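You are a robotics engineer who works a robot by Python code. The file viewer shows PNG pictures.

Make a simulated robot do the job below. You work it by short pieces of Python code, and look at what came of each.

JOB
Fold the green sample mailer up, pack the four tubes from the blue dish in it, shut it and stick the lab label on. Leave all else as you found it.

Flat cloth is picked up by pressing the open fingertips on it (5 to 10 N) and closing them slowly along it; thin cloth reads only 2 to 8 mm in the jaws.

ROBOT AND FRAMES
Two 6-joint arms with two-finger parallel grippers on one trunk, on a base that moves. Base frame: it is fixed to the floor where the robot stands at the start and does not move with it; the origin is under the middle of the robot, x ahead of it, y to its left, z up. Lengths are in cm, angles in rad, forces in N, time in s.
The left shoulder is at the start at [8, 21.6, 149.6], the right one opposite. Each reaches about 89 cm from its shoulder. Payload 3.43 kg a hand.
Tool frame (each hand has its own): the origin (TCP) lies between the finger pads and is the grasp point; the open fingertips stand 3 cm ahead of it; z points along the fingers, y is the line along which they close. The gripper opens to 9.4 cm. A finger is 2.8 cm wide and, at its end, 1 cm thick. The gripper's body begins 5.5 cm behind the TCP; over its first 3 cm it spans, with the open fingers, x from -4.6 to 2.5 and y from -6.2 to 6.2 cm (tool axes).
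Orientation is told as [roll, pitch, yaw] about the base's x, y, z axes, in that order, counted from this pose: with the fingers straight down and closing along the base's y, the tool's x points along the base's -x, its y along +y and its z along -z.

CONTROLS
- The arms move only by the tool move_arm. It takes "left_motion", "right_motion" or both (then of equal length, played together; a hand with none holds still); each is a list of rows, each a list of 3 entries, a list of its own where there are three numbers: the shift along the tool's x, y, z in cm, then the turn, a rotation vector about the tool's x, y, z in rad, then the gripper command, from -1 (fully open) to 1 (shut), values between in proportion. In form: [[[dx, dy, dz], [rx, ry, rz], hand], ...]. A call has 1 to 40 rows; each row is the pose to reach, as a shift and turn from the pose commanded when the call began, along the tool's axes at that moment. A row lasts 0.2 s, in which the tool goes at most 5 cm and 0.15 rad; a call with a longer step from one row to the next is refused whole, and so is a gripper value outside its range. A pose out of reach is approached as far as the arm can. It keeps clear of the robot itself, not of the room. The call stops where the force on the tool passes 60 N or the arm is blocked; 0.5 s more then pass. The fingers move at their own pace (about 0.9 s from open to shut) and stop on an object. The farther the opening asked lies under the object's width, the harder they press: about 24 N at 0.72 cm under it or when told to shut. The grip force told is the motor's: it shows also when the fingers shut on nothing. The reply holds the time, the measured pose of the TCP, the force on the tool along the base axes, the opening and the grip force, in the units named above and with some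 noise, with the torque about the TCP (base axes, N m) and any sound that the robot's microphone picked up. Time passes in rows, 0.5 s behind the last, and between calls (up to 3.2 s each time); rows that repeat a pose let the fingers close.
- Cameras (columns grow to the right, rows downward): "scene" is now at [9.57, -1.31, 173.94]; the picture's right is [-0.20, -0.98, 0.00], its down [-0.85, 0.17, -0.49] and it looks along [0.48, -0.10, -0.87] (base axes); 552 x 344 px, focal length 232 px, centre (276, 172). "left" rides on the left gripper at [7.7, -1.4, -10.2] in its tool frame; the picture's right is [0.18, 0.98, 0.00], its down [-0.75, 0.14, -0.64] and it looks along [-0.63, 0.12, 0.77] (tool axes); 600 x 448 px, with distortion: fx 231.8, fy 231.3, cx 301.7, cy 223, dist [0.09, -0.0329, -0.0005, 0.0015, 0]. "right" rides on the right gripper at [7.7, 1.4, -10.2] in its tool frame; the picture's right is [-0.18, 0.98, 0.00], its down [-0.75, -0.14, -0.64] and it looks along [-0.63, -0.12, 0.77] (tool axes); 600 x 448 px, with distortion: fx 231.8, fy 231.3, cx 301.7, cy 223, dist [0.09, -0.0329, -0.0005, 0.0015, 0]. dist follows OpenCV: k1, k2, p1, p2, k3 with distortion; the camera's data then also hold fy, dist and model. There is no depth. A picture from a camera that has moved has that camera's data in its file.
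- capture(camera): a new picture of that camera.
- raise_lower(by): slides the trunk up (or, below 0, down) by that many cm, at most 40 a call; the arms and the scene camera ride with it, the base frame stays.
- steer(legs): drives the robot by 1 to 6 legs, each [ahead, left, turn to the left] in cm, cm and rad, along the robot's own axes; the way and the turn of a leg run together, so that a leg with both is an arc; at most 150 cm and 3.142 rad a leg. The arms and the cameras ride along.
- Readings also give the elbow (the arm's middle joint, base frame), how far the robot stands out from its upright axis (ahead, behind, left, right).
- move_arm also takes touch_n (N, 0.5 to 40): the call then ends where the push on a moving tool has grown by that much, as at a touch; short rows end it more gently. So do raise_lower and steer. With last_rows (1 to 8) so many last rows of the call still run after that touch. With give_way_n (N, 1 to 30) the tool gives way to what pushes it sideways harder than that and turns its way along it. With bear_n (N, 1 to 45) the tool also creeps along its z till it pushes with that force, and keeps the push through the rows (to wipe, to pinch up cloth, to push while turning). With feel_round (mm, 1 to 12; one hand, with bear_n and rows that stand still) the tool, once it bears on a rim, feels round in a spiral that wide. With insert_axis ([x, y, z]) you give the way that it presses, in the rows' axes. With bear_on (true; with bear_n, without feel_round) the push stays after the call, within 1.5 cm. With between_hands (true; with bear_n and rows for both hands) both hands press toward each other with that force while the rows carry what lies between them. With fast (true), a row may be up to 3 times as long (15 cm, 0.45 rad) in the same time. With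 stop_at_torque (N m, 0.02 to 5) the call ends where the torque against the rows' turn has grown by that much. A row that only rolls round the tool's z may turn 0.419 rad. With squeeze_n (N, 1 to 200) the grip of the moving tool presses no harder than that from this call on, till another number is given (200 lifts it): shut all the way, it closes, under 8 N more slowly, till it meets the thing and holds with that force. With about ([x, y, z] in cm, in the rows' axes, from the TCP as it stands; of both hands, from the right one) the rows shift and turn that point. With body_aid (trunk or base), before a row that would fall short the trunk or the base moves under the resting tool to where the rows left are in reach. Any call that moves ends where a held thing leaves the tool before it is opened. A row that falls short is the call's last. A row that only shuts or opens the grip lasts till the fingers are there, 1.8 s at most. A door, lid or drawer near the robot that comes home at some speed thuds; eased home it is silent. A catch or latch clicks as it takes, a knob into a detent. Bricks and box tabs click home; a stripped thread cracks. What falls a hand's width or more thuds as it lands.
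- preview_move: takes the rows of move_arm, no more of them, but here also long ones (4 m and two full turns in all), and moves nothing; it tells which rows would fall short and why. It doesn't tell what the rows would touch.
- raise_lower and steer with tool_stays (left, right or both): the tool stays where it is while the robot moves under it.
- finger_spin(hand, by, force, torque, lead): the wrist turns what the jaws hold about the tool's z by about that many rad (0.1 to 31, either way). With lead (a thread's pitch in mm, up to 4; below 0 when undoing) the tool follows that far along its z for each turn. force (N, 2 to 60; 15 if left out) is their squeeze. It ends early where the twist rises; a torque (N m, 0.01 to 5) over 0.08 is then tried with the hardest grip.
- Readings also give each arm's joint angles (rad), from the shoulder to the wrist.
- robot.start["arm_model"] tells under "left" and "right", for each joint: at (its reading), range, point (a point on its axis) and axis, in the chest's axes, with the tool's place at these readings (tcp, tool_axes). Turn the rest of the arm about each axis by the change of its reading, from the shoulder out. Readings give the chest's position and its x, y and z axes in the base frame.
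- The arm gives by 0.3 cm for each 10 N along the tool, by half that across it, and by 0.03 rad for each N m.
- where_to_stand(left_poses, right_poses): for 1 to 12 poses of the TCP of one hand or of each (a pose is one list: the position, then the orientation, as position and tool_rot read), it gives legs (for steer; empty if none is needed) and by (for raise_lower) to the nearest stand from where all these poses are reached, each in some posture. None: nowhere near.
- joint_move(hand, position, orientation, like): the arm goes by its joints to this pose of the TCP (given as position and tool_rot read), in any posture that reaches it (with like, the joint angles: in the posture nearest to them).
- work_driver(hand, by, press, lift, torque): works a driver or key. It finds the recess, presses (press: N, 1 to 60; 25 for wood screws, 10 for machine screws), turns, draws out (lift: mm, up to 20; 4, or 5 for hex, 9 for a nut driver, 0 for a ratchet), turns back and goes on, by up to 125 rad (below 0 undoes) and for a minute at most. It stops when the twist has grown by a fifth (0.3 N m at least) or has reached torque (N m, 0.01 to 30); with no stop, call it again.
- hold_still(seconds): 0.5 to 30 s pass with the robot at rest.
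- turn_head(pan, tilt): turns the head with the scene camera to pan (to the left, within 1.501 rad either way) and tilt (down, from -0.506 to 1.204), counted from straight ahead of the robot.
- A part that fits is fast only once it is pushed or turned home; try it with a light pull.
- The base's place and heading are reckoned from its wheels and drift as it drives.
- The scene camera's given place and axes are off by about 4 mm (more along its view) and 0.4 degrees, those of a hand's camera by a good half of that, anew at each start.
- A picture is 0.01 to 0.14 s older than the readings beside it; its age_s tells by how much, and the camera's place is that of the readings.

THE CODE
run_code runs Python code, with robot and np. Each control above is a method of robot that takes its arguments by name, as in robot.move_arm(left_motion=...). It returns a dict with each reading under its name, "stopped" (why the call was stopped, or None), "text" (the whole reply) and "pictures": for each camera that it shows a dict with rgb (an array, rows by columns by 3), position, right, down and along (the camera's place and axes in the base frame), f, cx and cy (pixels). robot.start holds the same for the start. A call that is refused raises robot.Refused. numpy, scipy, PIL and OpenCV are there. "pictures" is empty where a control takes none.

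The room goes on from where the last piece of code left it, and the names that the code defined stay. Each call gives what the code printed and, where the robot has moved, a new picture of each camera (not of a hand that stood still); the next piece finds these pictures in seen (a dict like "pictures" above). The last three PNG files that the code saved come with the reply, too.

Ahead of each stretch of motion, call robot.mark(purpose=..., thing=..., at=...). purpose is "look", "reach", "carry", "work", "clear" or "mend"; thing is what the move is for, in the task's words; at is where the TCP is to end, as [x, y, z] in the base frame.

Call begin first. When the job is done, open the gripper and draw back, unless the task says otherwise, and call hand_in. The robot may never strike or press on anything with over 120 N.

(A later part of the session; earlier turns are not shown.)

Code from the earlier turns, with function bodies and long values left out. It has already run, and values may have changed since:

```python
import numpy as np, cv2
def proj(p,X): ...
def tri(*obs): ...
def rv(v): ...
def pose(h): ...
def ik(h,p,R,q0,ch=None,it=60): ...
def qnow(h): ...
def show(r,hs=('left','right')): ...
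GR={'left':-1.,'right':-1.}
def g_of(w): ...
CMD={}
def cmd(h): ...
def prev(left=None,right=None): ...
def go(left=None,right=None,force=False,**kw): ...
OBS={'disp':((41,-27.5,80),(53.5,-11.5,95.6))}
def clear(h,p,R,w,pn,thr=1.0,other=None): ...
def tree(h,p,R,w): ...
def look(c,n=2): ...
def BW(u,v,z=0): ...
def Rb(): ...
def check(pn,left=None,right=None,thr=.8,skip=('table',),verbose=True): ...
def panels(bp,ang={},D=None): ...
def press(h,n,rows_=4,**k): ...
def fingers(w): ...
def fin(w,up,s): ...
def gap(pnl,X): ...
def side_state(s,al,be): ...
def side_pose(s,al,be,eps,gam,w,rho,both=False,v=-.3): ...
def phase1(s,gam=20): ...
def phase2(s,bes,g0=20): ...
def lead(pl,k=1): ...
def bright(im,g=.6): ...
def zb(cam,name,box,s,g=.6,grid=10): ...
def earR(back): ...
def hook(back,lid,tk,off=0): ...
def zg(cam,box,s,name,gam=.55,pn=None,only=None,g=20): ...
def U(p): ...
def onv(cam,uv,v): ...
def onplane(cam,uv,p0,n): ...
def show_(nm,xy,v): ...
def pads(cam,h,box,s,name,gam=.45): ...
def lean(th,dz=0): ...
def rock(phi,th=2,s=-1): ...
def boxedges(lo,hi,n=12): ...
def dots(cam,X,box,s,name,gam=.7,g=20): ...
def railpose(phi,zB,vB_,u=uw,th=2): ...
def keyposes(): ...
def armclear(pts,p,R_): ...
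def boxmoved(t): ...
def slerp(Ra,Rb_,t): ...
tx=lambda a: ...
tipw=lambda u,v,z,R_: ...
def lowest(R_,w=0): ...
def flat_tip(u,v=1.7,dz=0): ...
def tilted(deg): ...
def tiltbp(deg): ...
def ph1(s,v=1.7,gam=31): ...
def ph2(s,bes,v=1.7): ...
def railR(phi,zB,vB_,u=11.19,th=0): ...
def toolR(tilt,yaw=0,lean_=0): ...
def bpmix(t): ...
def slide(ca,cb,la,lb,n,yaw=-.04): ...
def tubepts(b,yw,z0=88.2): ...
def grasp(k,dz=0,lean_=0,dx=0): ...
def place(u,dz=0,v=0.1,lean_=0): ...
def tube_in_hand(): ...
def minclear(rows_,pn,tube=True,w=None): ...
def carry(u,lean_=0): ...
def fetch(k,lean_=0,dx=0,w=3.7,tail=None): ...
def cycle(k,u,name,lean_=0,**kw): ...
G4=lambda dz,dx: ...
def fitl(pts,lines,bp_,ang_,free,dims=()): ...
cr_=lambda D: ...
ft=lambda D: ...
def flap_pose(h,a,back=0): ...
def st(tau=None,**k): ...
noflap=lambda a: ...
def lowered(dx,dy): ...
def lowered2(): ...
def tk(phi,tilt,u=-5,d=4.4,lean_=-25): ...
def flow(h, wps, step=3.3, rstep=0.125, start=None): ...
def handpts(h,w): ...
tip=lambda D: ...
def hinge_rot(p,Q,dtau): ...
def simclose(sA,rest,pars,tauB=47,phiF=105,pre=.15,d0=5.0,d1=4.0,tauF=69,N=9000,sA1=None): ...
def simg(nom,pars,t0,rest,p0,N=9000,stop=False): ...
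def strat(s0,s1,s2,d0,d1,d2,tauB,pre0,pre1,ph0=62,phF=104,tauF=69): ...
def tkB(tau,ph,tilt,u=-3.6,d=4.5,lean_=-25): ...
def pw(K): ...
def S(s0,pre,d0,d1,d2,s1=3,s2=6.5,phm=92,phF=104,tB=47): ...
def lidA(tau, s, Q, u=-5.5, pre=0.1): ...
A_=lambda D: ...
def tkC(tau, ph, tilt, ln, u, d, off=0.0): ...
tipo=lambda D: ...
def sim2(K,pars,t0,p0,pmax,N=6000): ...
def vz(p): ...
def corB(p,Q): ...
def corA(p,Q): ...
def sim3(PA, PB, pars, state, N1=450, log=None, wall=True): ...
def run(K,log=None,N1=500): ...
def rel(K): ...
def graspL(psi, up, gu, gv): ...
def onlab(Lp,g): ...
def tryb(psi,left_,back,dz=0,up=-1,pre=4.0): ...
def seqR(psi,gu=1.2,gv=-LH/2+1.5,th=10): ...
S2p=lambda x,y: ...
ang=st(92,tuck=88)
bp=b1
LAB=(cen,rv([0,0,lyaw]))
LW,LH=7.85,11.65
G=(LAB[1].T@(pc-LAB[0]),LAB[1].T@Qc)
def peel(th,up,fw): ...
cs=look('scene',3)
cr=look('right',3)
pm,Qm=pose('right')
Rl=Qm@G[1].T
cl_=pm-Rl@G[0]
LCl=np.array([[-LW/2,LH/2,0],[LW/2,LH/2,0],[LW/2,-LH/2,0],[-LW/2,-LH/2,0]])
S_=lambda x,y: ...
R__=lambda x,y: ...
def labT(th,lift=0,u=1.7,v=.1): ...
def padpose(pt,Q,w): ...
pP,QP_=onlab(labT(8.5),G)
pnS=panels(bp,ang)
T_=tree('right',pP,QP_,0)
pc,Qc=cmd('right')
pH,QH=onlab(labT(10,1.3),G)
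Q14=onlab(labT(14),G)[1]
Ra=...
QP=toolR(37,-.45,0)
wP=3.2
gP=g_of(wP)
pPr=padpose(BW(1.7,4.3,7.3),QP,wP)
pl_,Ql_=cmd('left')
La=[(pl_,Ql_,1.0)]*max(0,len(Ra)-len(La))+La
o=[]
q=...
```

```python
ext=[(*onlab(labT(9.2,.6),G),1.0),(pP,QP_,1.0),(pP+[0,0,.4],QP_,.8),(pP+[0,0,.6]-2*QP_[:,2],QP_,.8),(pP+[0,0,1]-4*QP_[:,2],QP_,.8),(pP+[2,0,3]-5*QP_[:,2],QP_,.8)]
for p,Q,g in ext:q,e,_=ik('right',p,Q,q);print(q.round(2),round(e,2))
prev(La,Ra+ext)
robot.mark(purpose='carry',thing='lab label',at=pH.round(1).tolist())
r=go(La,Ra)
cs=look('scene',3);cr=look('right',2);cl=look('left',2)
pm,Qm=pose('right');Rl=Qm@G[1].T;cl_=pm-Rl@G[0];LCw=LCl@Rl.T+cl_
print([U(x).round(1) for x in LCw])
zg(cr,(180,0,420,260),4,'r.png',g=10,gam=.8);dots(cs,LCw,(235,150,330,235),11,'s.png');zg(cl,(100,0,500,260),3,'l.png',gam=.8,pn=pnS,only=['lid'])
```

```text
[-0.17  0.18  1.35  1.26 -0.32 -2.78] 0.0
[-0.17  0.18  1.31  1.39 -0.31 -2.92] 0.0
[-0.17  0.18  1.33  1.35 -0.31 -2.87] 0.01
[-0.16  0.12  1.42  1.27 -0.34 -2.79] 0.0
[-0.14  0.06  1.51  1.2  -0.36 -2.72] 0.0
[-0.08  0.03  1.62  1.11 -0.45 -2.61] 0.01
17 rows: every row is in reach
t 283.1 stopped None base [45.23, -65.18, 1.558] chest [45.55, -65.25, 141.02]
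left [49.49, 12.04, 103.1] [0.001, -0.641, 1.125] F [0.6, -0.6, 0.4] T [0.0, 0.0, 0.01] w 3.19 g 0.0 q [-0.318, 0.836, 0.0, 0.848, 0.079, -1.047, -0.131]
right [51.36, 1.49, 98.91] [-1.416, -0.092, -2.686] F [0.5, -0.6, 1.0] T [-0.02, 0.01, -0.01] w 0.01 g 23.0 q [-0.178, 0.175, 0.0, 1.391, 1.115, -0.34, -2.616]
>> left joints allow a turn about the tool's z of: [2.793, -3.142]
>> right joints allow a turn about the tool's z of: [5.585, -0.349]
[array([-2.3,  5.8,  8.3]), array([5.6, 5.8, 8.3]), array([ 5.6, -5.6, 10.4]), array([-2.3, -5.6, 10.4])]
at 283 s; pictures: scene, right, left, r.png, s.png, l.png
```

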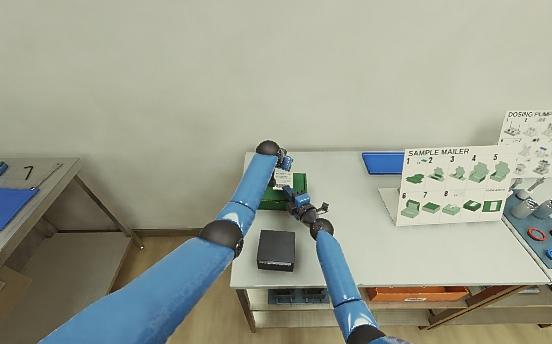

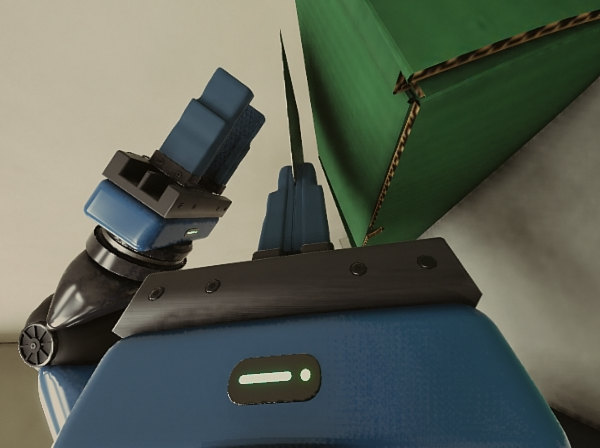

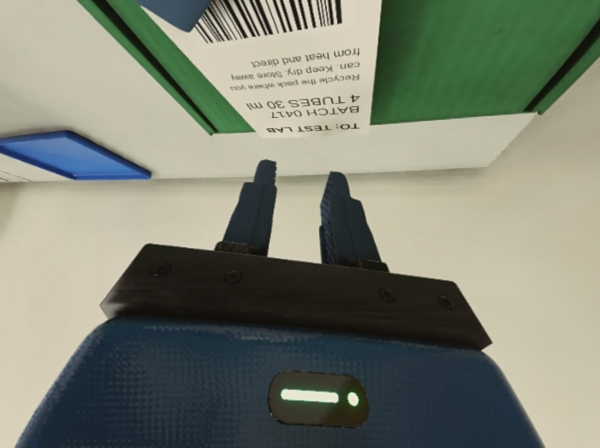

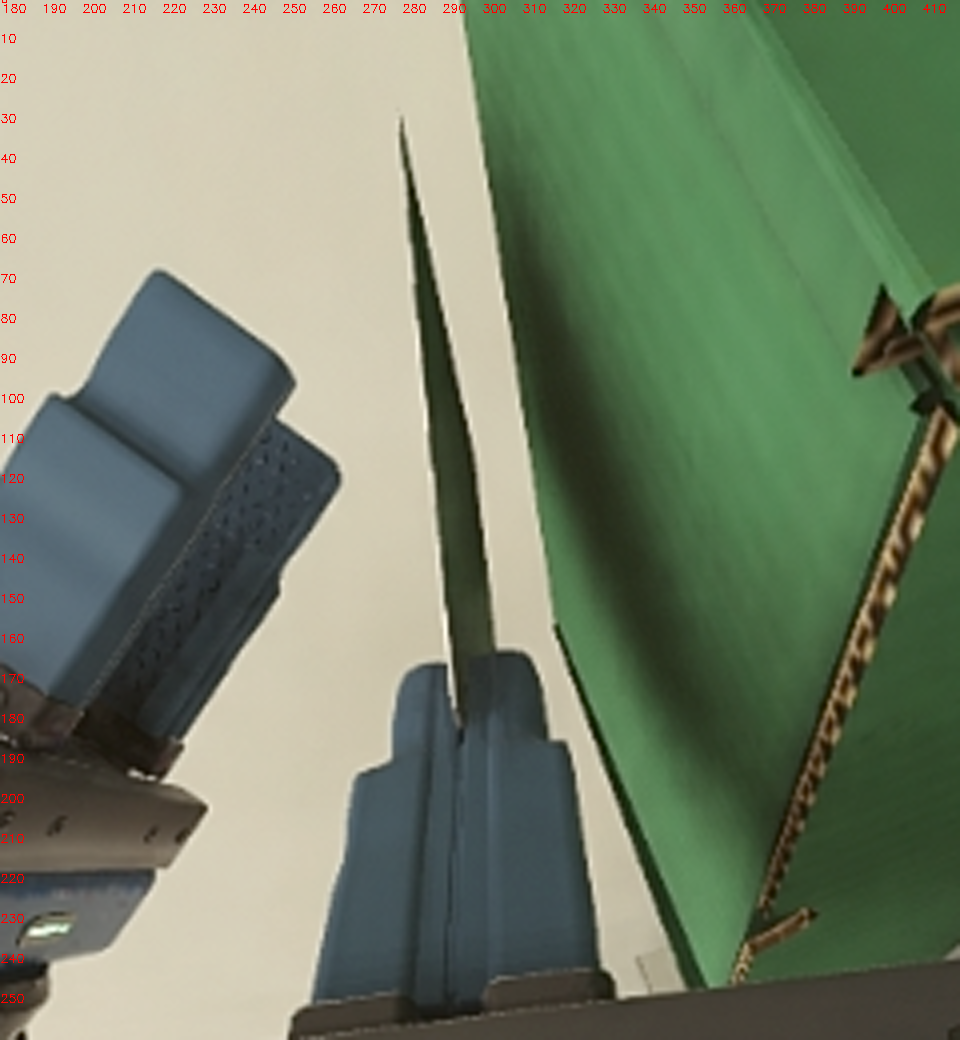

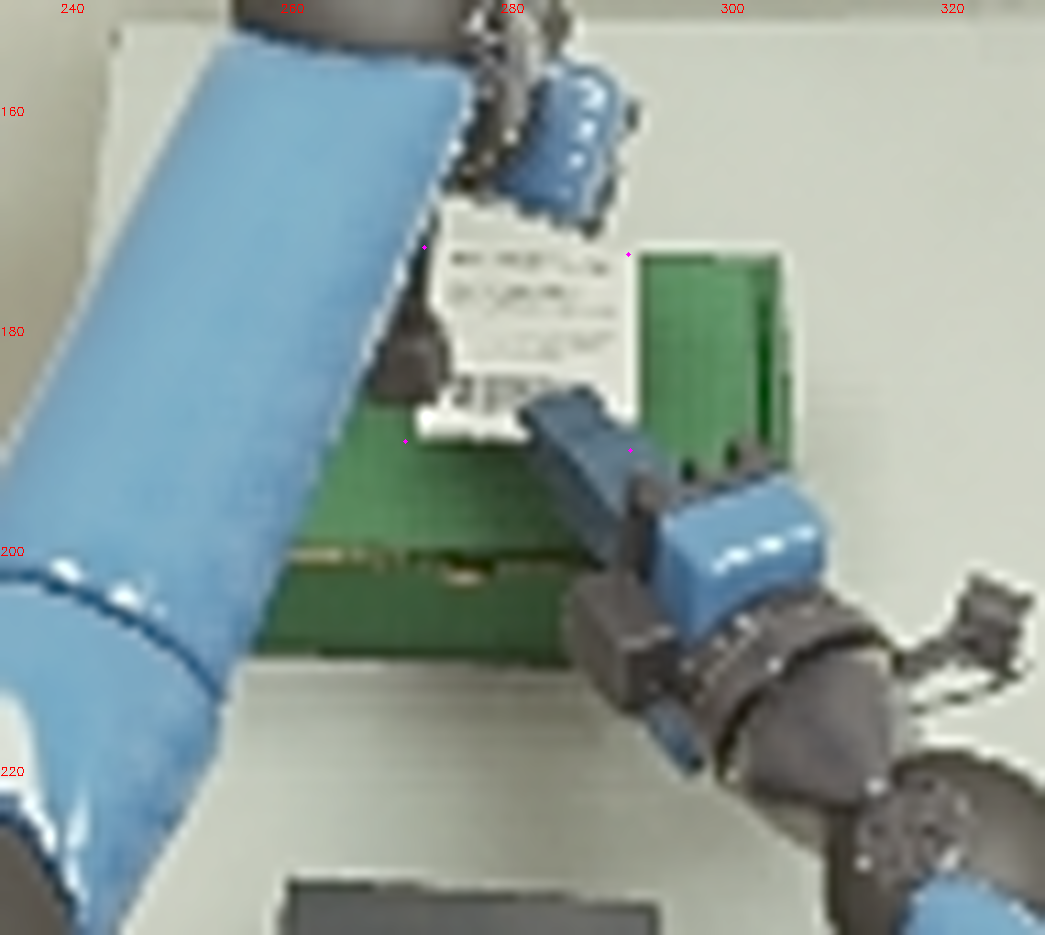

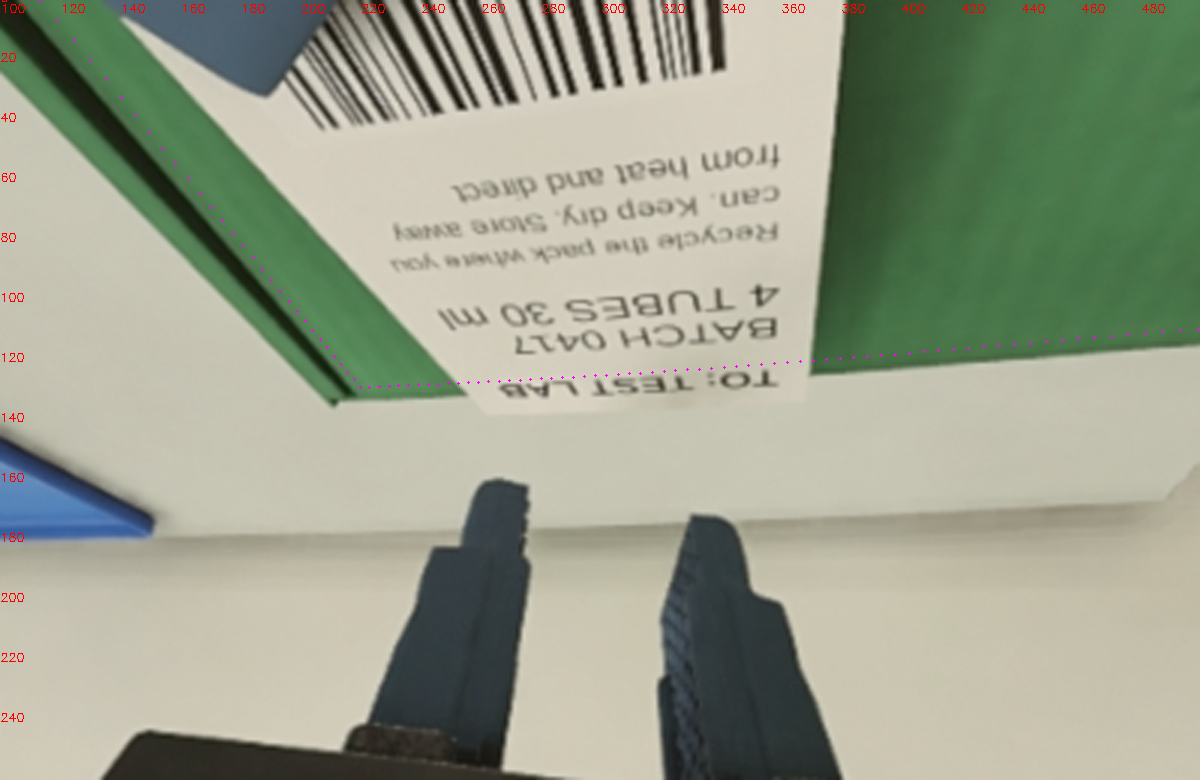

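```python
pP,QP_=onlab(labT(8.5,-.05,u=1.55),G)
Ra=[(*onlab(labT(t,l,u=1.55),G),1.0) for t,l in((9.5,.8),(9,.35),(8.6,.05),(8.5,-.05))]
pPr=padpose(BW(1.55,4.2,7.4),QP,wP)
La=[(pPr+[0,0,h],QP,gP) for h in(3.3,2.3,1.4,.9)]
robot.mark(purpose='carry',thing='lab label',at=pP.round(1).tolist())
r=go(La,Ra)
cr0=look('right',2)
robot.mark(purpose='work',thing='lab label',at=pPr.round(1).tolist())
r=go([(pPr+[0,0,h],QP,gP) for h in(.6,.35,.1,-.15,-.4,-.65)],touch_n=3.5);show(r,('right',))
cs=look('scene',3);cr=look('right',2);cl=look('left',2)
zg(cr0,(180,0,420,260),3,'r0.png',g=10,gam=.8);zg(cr,(180,0,420,260),4,'r.png',g=10,gam=.8);zg(cl,(100,0,500,260),3,'l.png',gam=.8,pn=pnS,only=['lid'])
```

```text
t 284.3 stopped None base [45.23, -65.18, 1.558] chest [45.69, -65.43, 141.15]
left [49.23, 12.0, 99.68] [0.004, -0.649, 1.113] F [1.0, 0.2, 0.6] T [0.0, 0.0, 0.01] w 3.19 g 0.0 q [-0.312, 0.838, 0.0, 0.735, 0.091, -0.929, -0.159]
right [51.21, 1.61, 97.41] [-1.444, -0.082, -2.685] F [-0.7, -0.3, -0.2] T [0.0, 0.02, 0.03] w 0.01 g 22.7 q [-0.18, 0.187, 0.0, 1.306, 1.396, -0.305, -2.916]
>> left joints allow a turn about the tool's z of: [2.793, -3.142]
>> right joints allow a turn about the tool's z of: [5.934, 0.0]
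t 286.1 stopped stopped in row 6 (left hand): the force on the tool changed by as much as was asked; the commanded pose now lies on the row's line, as far along as the tool got base [45.23, -65.18, 1.558] chest [45.69, -65.44, 141.15]
left [49.28, 12.22, 98.83] [-0.005, -0.645, 1.125] F [0.2, -1.3, 1.4] T [-0.02, -0.02, -0.02] w 3.19 g 0.3 q [-0.312, 0.853, 0.0, 0.682, 0.098, -0.894, -0.155]
>> left joints allow a turn about the tool's z of: [2.793, -3.142]
>> stopped in row 6 (left hand): the force on the tool changed by as much as was asked; the commanded pose now lies on the row's line, as far along as the tool got
t 286.1 stopped stopped in row 6 (left hand): the force on the tool changed by as much as was asked; the commanded pose now lies on the row's line, as far along as the tool got base [45.23, -65.18, 1.558] chest [45.69, -65.44, 141.15]
right [51.3, 1.61, 97.04] [-1.441, -0.08, -2.683] F [-0.3, -0.1, -1.4] T [-0.08, 0.01, 0.01] w 0.01 g 22.3 q [-0.178, 0.187, 0.0, 1.3, 1.405, -0.305, -2.927]
>> left joints allow a turn about the tool's z of: [2.793, -3.142]
>> stopped in row 6 (left hand): the force on the tool changed by as much as was asked; the commanded pose now lies on the row's line, as far along as the tool got
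at 286 s; pictures: scene, right, left, r0.png, r.png, l.png
```

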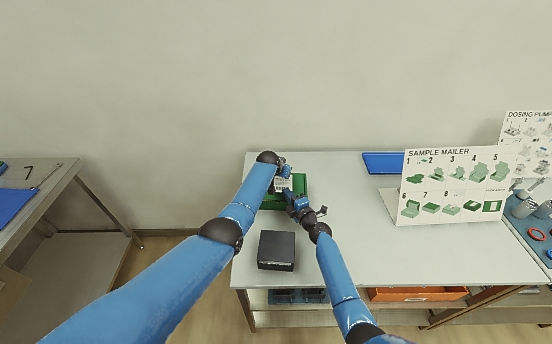

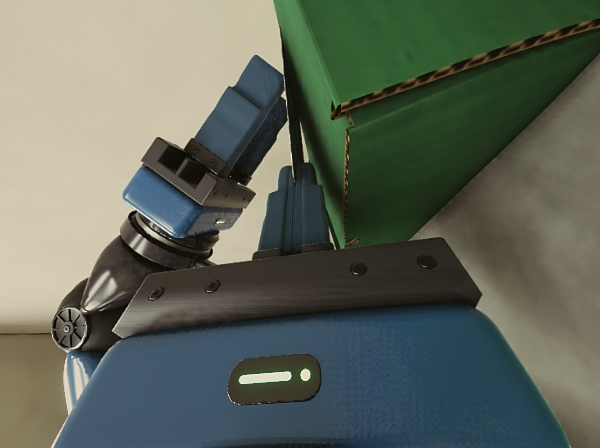

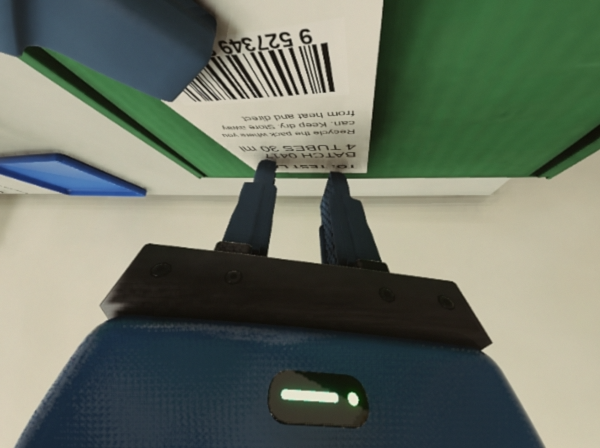

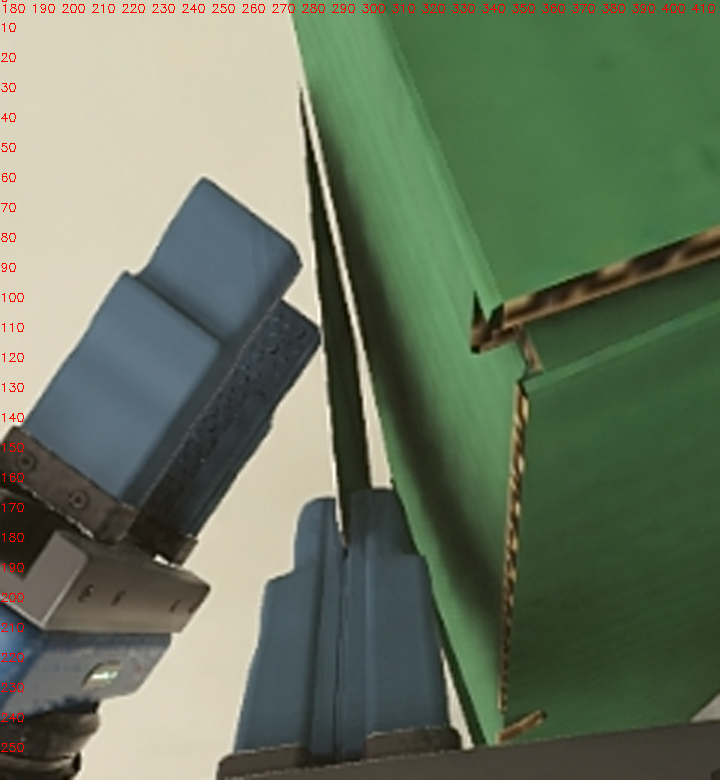

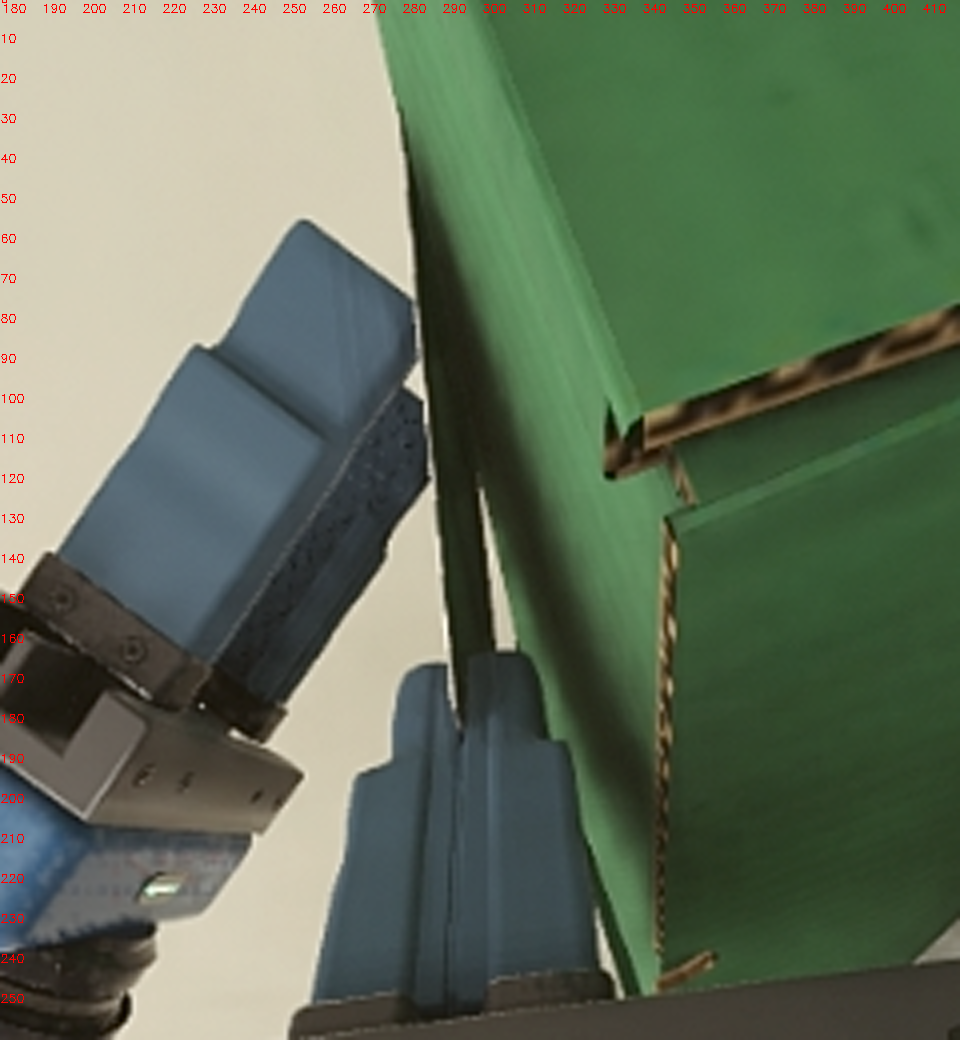

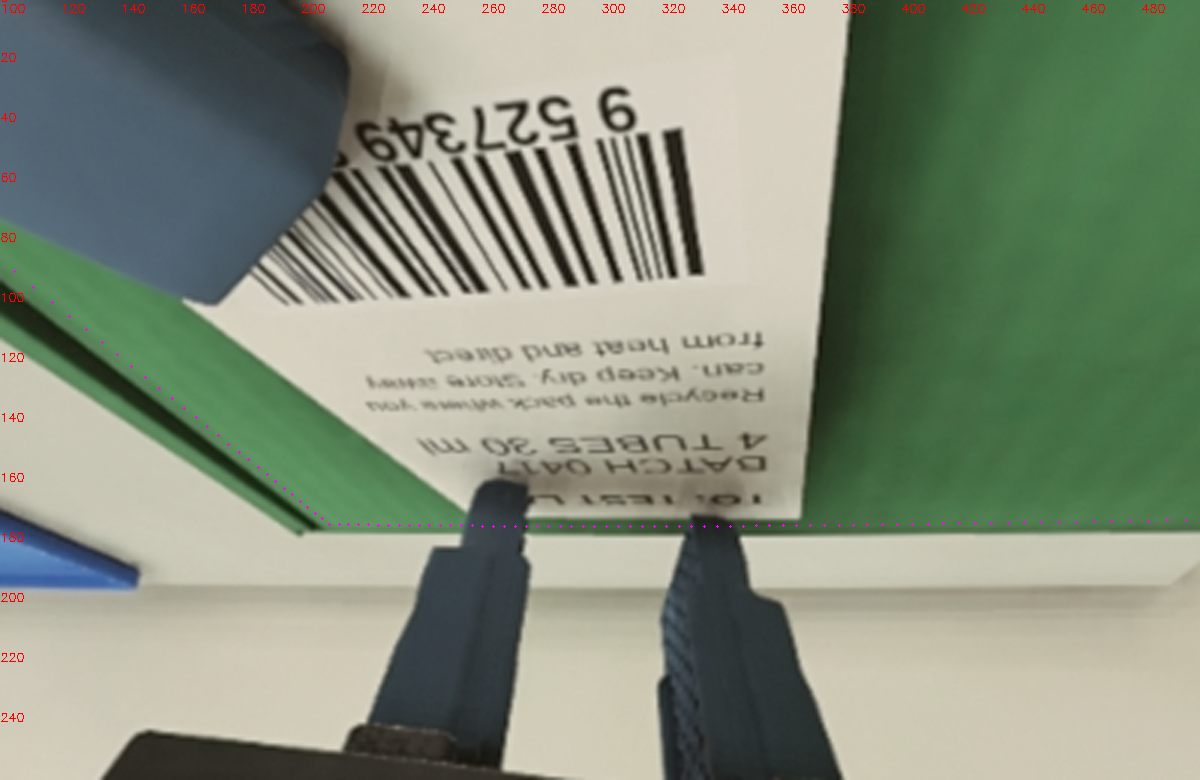

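```python
robot.mark(purpose='work',thing='lab label',at=pose('left')[0].round(1).tolist())
r=press('left',4.5,rows_=3)
pc,Qc=cmd('right');pm,Qm=pose('right');print(pc,pm)
Rl=Qc@G[1].T;dv_=-Rl[:,1];g1=g_of(.8)
Ra=[(pc+[0,0,.1],Qc,g1),(pc+[0,0,.15],Qc,g1),(pc+[0,0,.15],Qc,g1)]+[(pc+[0,0,.15]+dv_*d+Rb()[:,0]*e,Qc,g1) for d,e in((.5,0),(1.2,0),(2.0,.05),(2.8,.2),(3.6,.6),(4.2,1.2))]
check(pnS,None,Ra,thr=.4)
robot.mark(purpose='clear',thing='lab label',at=Ra[-1][0].round(1).tolist())
r=go(right=Ra);show(r,('left',))
cs=look('scene',3);cr=look('right',2);cl=look('left',2)
zg(cr,(180,0,420,260),4,'r.png',g=10,gam=.8);zg(cl,(0,0,600,260),2,'l.png',gam=.8,pn=pnS,only=['lid']);zg(cs,(235,150,330,235),10,'s.png',gam=1)
```

```text
t 286.9 stopped None base [45.23, -65.18, 1.558] chest [45.62, -65.32, 141.19]
left [49.2, 12.14, 98.73] [-0.008, -0.65, 1.127] F [-0.5, 1.5, 4.3] T [-0.01, -0.07, 0.01] w 3.2 g 0.0 q [-0.311, 0.846, 0.0, 0.691, 0.099, -0.895, -0.157]
>> left joints allow a turn about the tool's z of: [2.793, -3.142]
[51.29  1.48 97.2 ] [51.29  1.48 97.2 ]
0 right [51.3  1.5 97.3] ['body/disp 0.8']
1 right [51.3  1.5 97.4] ['body/disp 0.8']
2 right [51.3  1.5 97.4] ['body/disp 0.8']
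3 right [51.3  1.  97.4] ['body/disp 0.7']
4 right [51.2  0.3 97.5] ['body/disp 0.4']
5 right [51.2 -0.5 97.7] ['body/disp 0.3']
6 right [51.3 -1.3 97.8] ['body/disp 0.3']
7 right [51.7 -2.1 97.9] ['body/disp 0.3']
8 right [52.2 -2.7 98. ] ['body/disp 0.4']
n 9 {'right': array([-0.17,  0.05,  1.49,  1.24, -0.33, -2.75])}
t 289.9 stopped None base [45.23, -65.18, 1.558] chest [45.62, -65.37, 141.19]
right [52.48, -2.46, 97.94] [-1.44, -0.08, -2.685] F [0.1, 0.4, 0.1] T [-0.02, -0.02, 0.0] w 0.78 g 0.1 q [-0.169, 0.059, 0.0, 1.485, 1.237, -0.33, -2.752]
>> right joints allow a turn about the tool's z of: [5.76, -0.175]
t 289.9 stopped None base [45.23, -65.18, 1.558] chest [45.62, -65.37, 141.19]
left [49.15, 12.02, 98.34] [-0.002, -0.646, 1.125] F [-0.3, -0.2, 3.3] T [0.03, 0.08, 0.01] w 3.2 g 0.0 q [-0.312, 0.853, 0.0, 0.665, 0.096, -0.876, -0.157]
>> right joints allow a turn about the tool's z of: [5.76, -0.175]
at 290 s; pictures: scene, right, left, r.png, l.png, s.png
```

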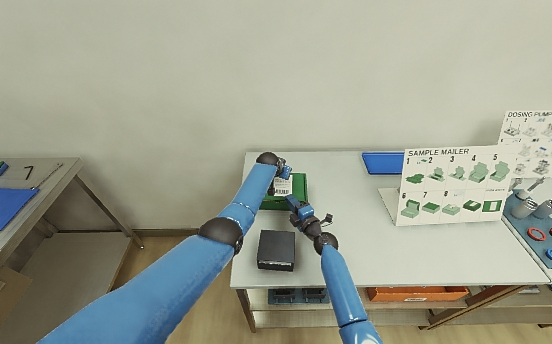

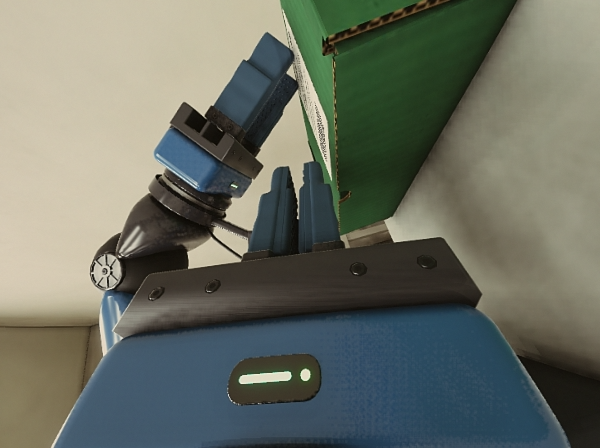

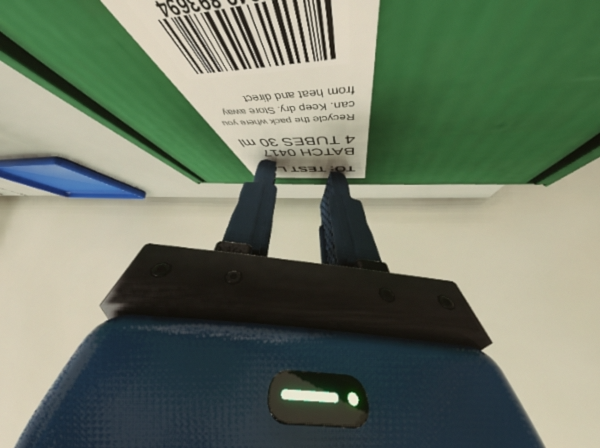

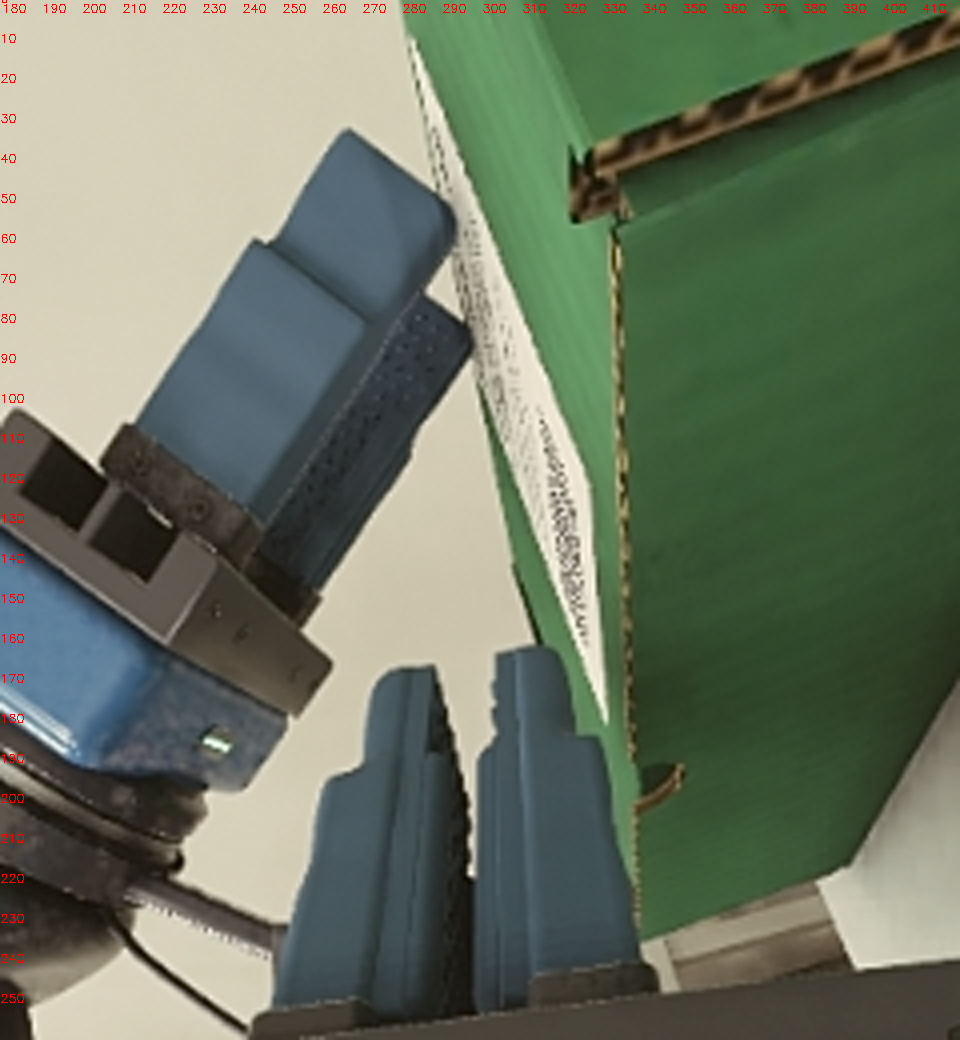

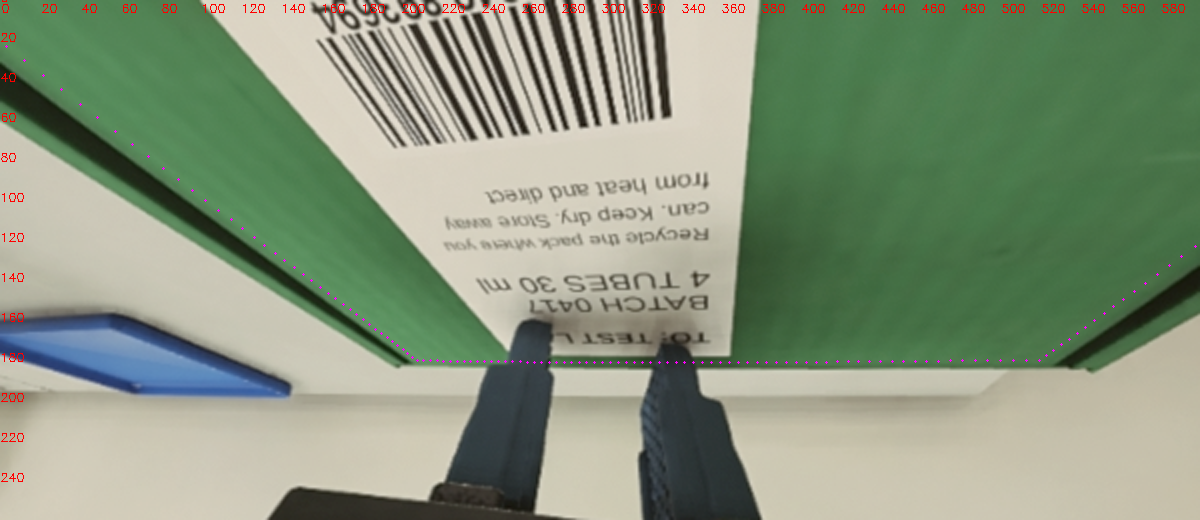

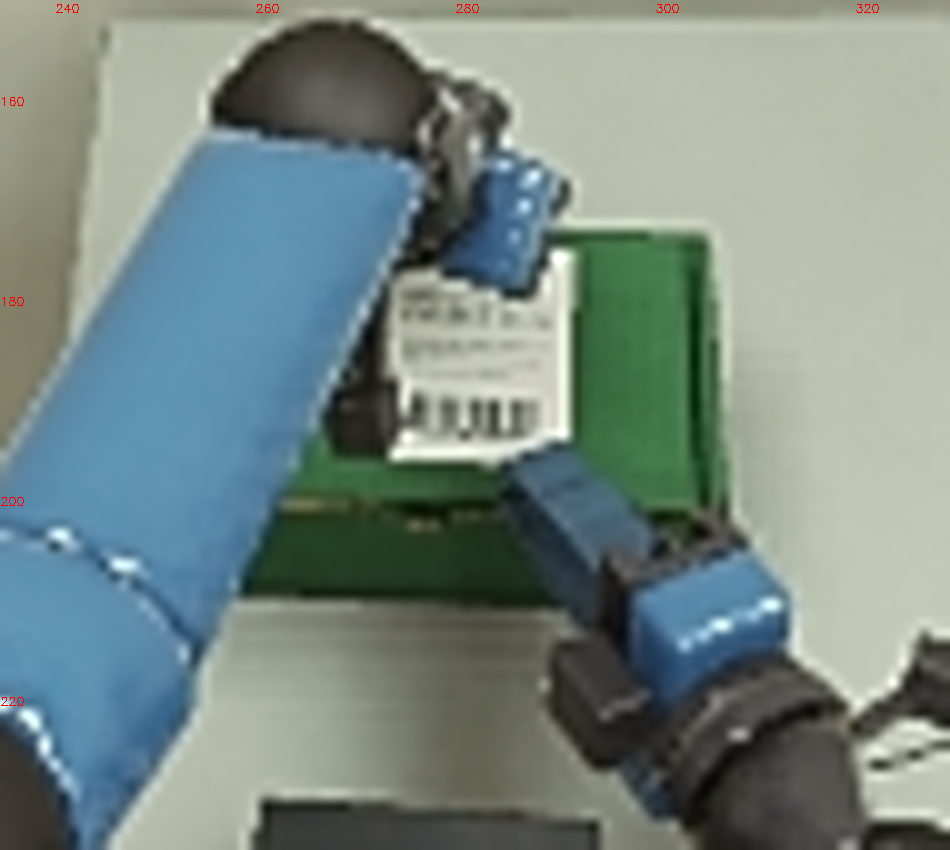

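```python
pm,Qm=pose('left');z0=(fingers(wP)@Qm.T+pm)[:,2].min()+.2-bp[2];print('contact z',z0)
CMD.pop('left',None);pl_,Ql_=pose('left')
QP2=toolR(35,-.25,0);w2=3.9;g2=g_of(w2)
def dab(v,h): return(padpose(BW(1.65,v,z0-.033*(4.2-v)+h),QP2,w2),QP2,g2)
pc,Qc=cmd('right');Qo=rv([-.3,0,0])@Qc
Ra=flow('right',[(pc+[2.5,-1,2.5],slerp(Qc,Qo,.3),.3),(np.array([64,-6,107.]),Qo,-1.0)],step=2.6)
La=[(pl_-[0,0,d],Ql_,gP) for d in(.25,.5,.5,.5,.5)]
check(pnS,None,Ra);prev(La,Ra)
robot.mark(purpose='work',thing='lab label',at=La[-1][0].round(1).tolist())
r=go(La,Ra)
for v in(.2,-3.9):
    p0,Q0=cmd('left');g0=GR['left'];up=(p0+[0,0,1.3],Q0,g0);tgt=dab(v,.7)
    La=[up,((up[0]+tgt[0])/2+[0,0,.4],slerp(Q0,QP2,.5),g2),tgt,dab(v,.15),dab(v,-.35),dab(v,-.7),dab(v,-.7),dab(v,-.7)]
    check({},La,None)
    robot.mark(purpose='work',thing='lab label',at=La[-1][0].round(1).tolist())
    r=go(La)
cl=look('left');zg(cl,(0,0,600,260),2,'l.png',gam=.8)
```

```text
contact z 7.077561963544056
n 6 {'right': array([ 0.15,  0.04,  1.95,  0.72, -1.05, -2.06])}
6 rows: every row is in reach
!! left off by [0.   0.   0.47]
t 292.2 stopped None base [45.23, -65.18, 1.558] chest [45.64, -65.49, 141.1]
left [49.15, 12.02, 98.31] [0.001, -0.654, 1.123] F [-0.4, -3.4, 11.2] T [0.05, 0.11, 0.0] w 3.2 g 0.0 q [-0.312, 0.859, 0.0, 0.651, 0.094, -0.862, -0.159]
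right [63.83, -6.07, 107.12] [-1.171, -0.209, -2.722] F [0.4, 0.2, 0.4] T [-0.01, 0.01, 0.0] w 9.37 g 0.1 q [0.148, 0.044, 0.0, 1.955, 0.724, -1.047, -2.053]
>> left joints allow a turn about the tool's z of: [2.793, -3.142]
>> right joints allow a turn about the tool's z of: [5.061, -0.873]
n 8 {'left': array([-0.38,  0.7 ,  0.94, -0.09, -1.04,  0.16])}
!! left off by [0.08 0.14 0.37]
t 293.9 stopped None base [45.23, -65.18, 1.558] chest [45.58, -65.55, 141.04]
left [49.34, 8.22, 98.1] [0.002, -0.623, 1.323] F [0.4, -1.0, 10.5] T [0.11, 0.04, 0.01] w 3.92 g 0.0 q [-0.379, 0.702, 0.0, 0.955, -0.099, -1.044, 0.171]
>> left joints allow a turn about the tool's z of: [3.142, -2.793]
n 8 {'left': array([-0.4 ,  0.56,  1.18, -0.1 , -1.14,  0.18])}
!! left off by [0.15 0.01 0.47]
t 295.6 stopped None base [45.23, -65.18, 1.559] chest [45.56, -65.58, 141.04]
left [49.14, 4.0, 98.06] [0.003, -0.618, 1.323] F [-0.6, -2.4, 11.4] T [0.07, 0.1, 0.08] w 3.94 g 0.1 q [-0.403, 0.562, 0.0, 1.197, -0.11, -1.152, 0.183]
>> left joints allow a turn about the tool's z of: [3.142, -2.793]
at 296 s; pictures: scene, right, left, l.png
```

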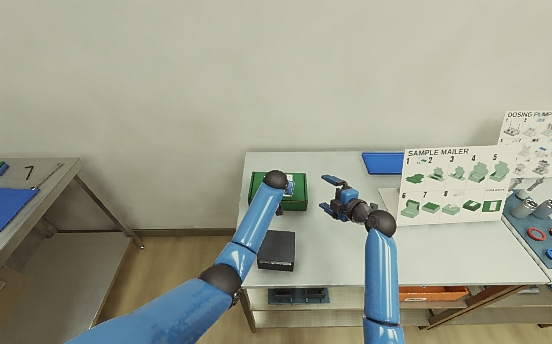

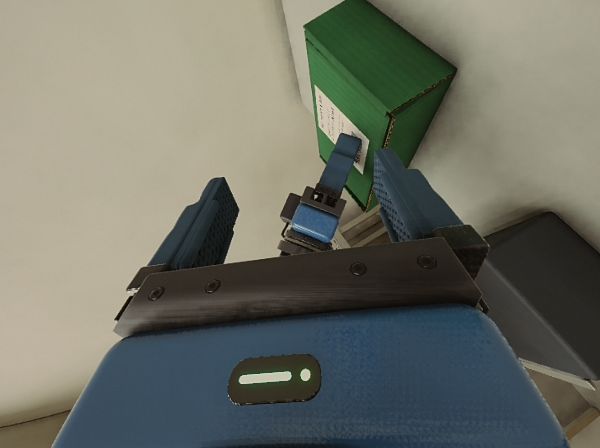

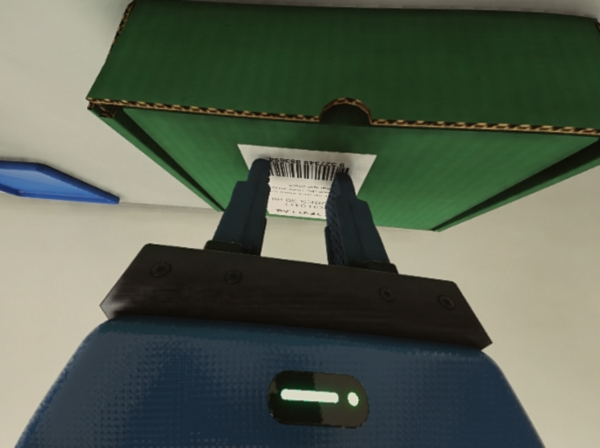

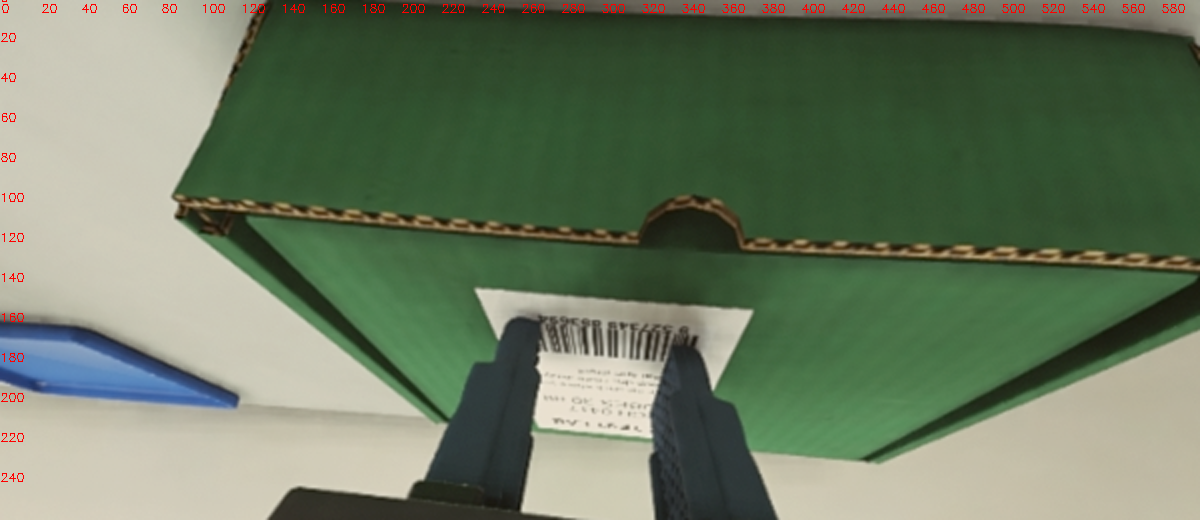

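```python
p0,Q0=cmd('left')
La=flow('left',[(p0+[0,0,2.2],Q0,GR['left']),(p0+[-5,-2,8],Q0,-.4),(np.array([31,-5,113.]),toolR(30,-.15,0),-1.0)],step=3.0)
check(pnS,La,None)
robot.mark(purpose='clear',thing='green sample mailer',at=La[-1][0].round(1).tolist())
r=go(La)
cs=look('scene',5);cr=look('right',3);cl=look('left',3)
zg(cs,(235,155,325,285),9,'s.png',gam=1);zg(cr,(270,0,480,230),4,'r.png',gam=.7);zg(cl,(0,0,400,220),3,'l.png',gam=.8)
```

```text
n 9 {'left': array([-0.11,  0.43,  1.98,  0.01, -1.88, -0.02])}
t 298.0 stopped None base [45.23, -65.18, 1.558] chest [45.55, -65.41, 141.07]
left [31.15, -4.78, 112.73] [0.001, -0.521, 1.417] F [-0.6, -0.2, 0.2] T [0.0, 0.02, 0.02] w 9.4 g 0.0 q [-0.112, 0.424, 0.0, 1.976, 0.014, -1.878, -0.021]
>> left joints allow a turn about the tool's z of: [2.967, -2.967]
at 298 s; pictures: scene, left, s.png, r.png, l.png
```

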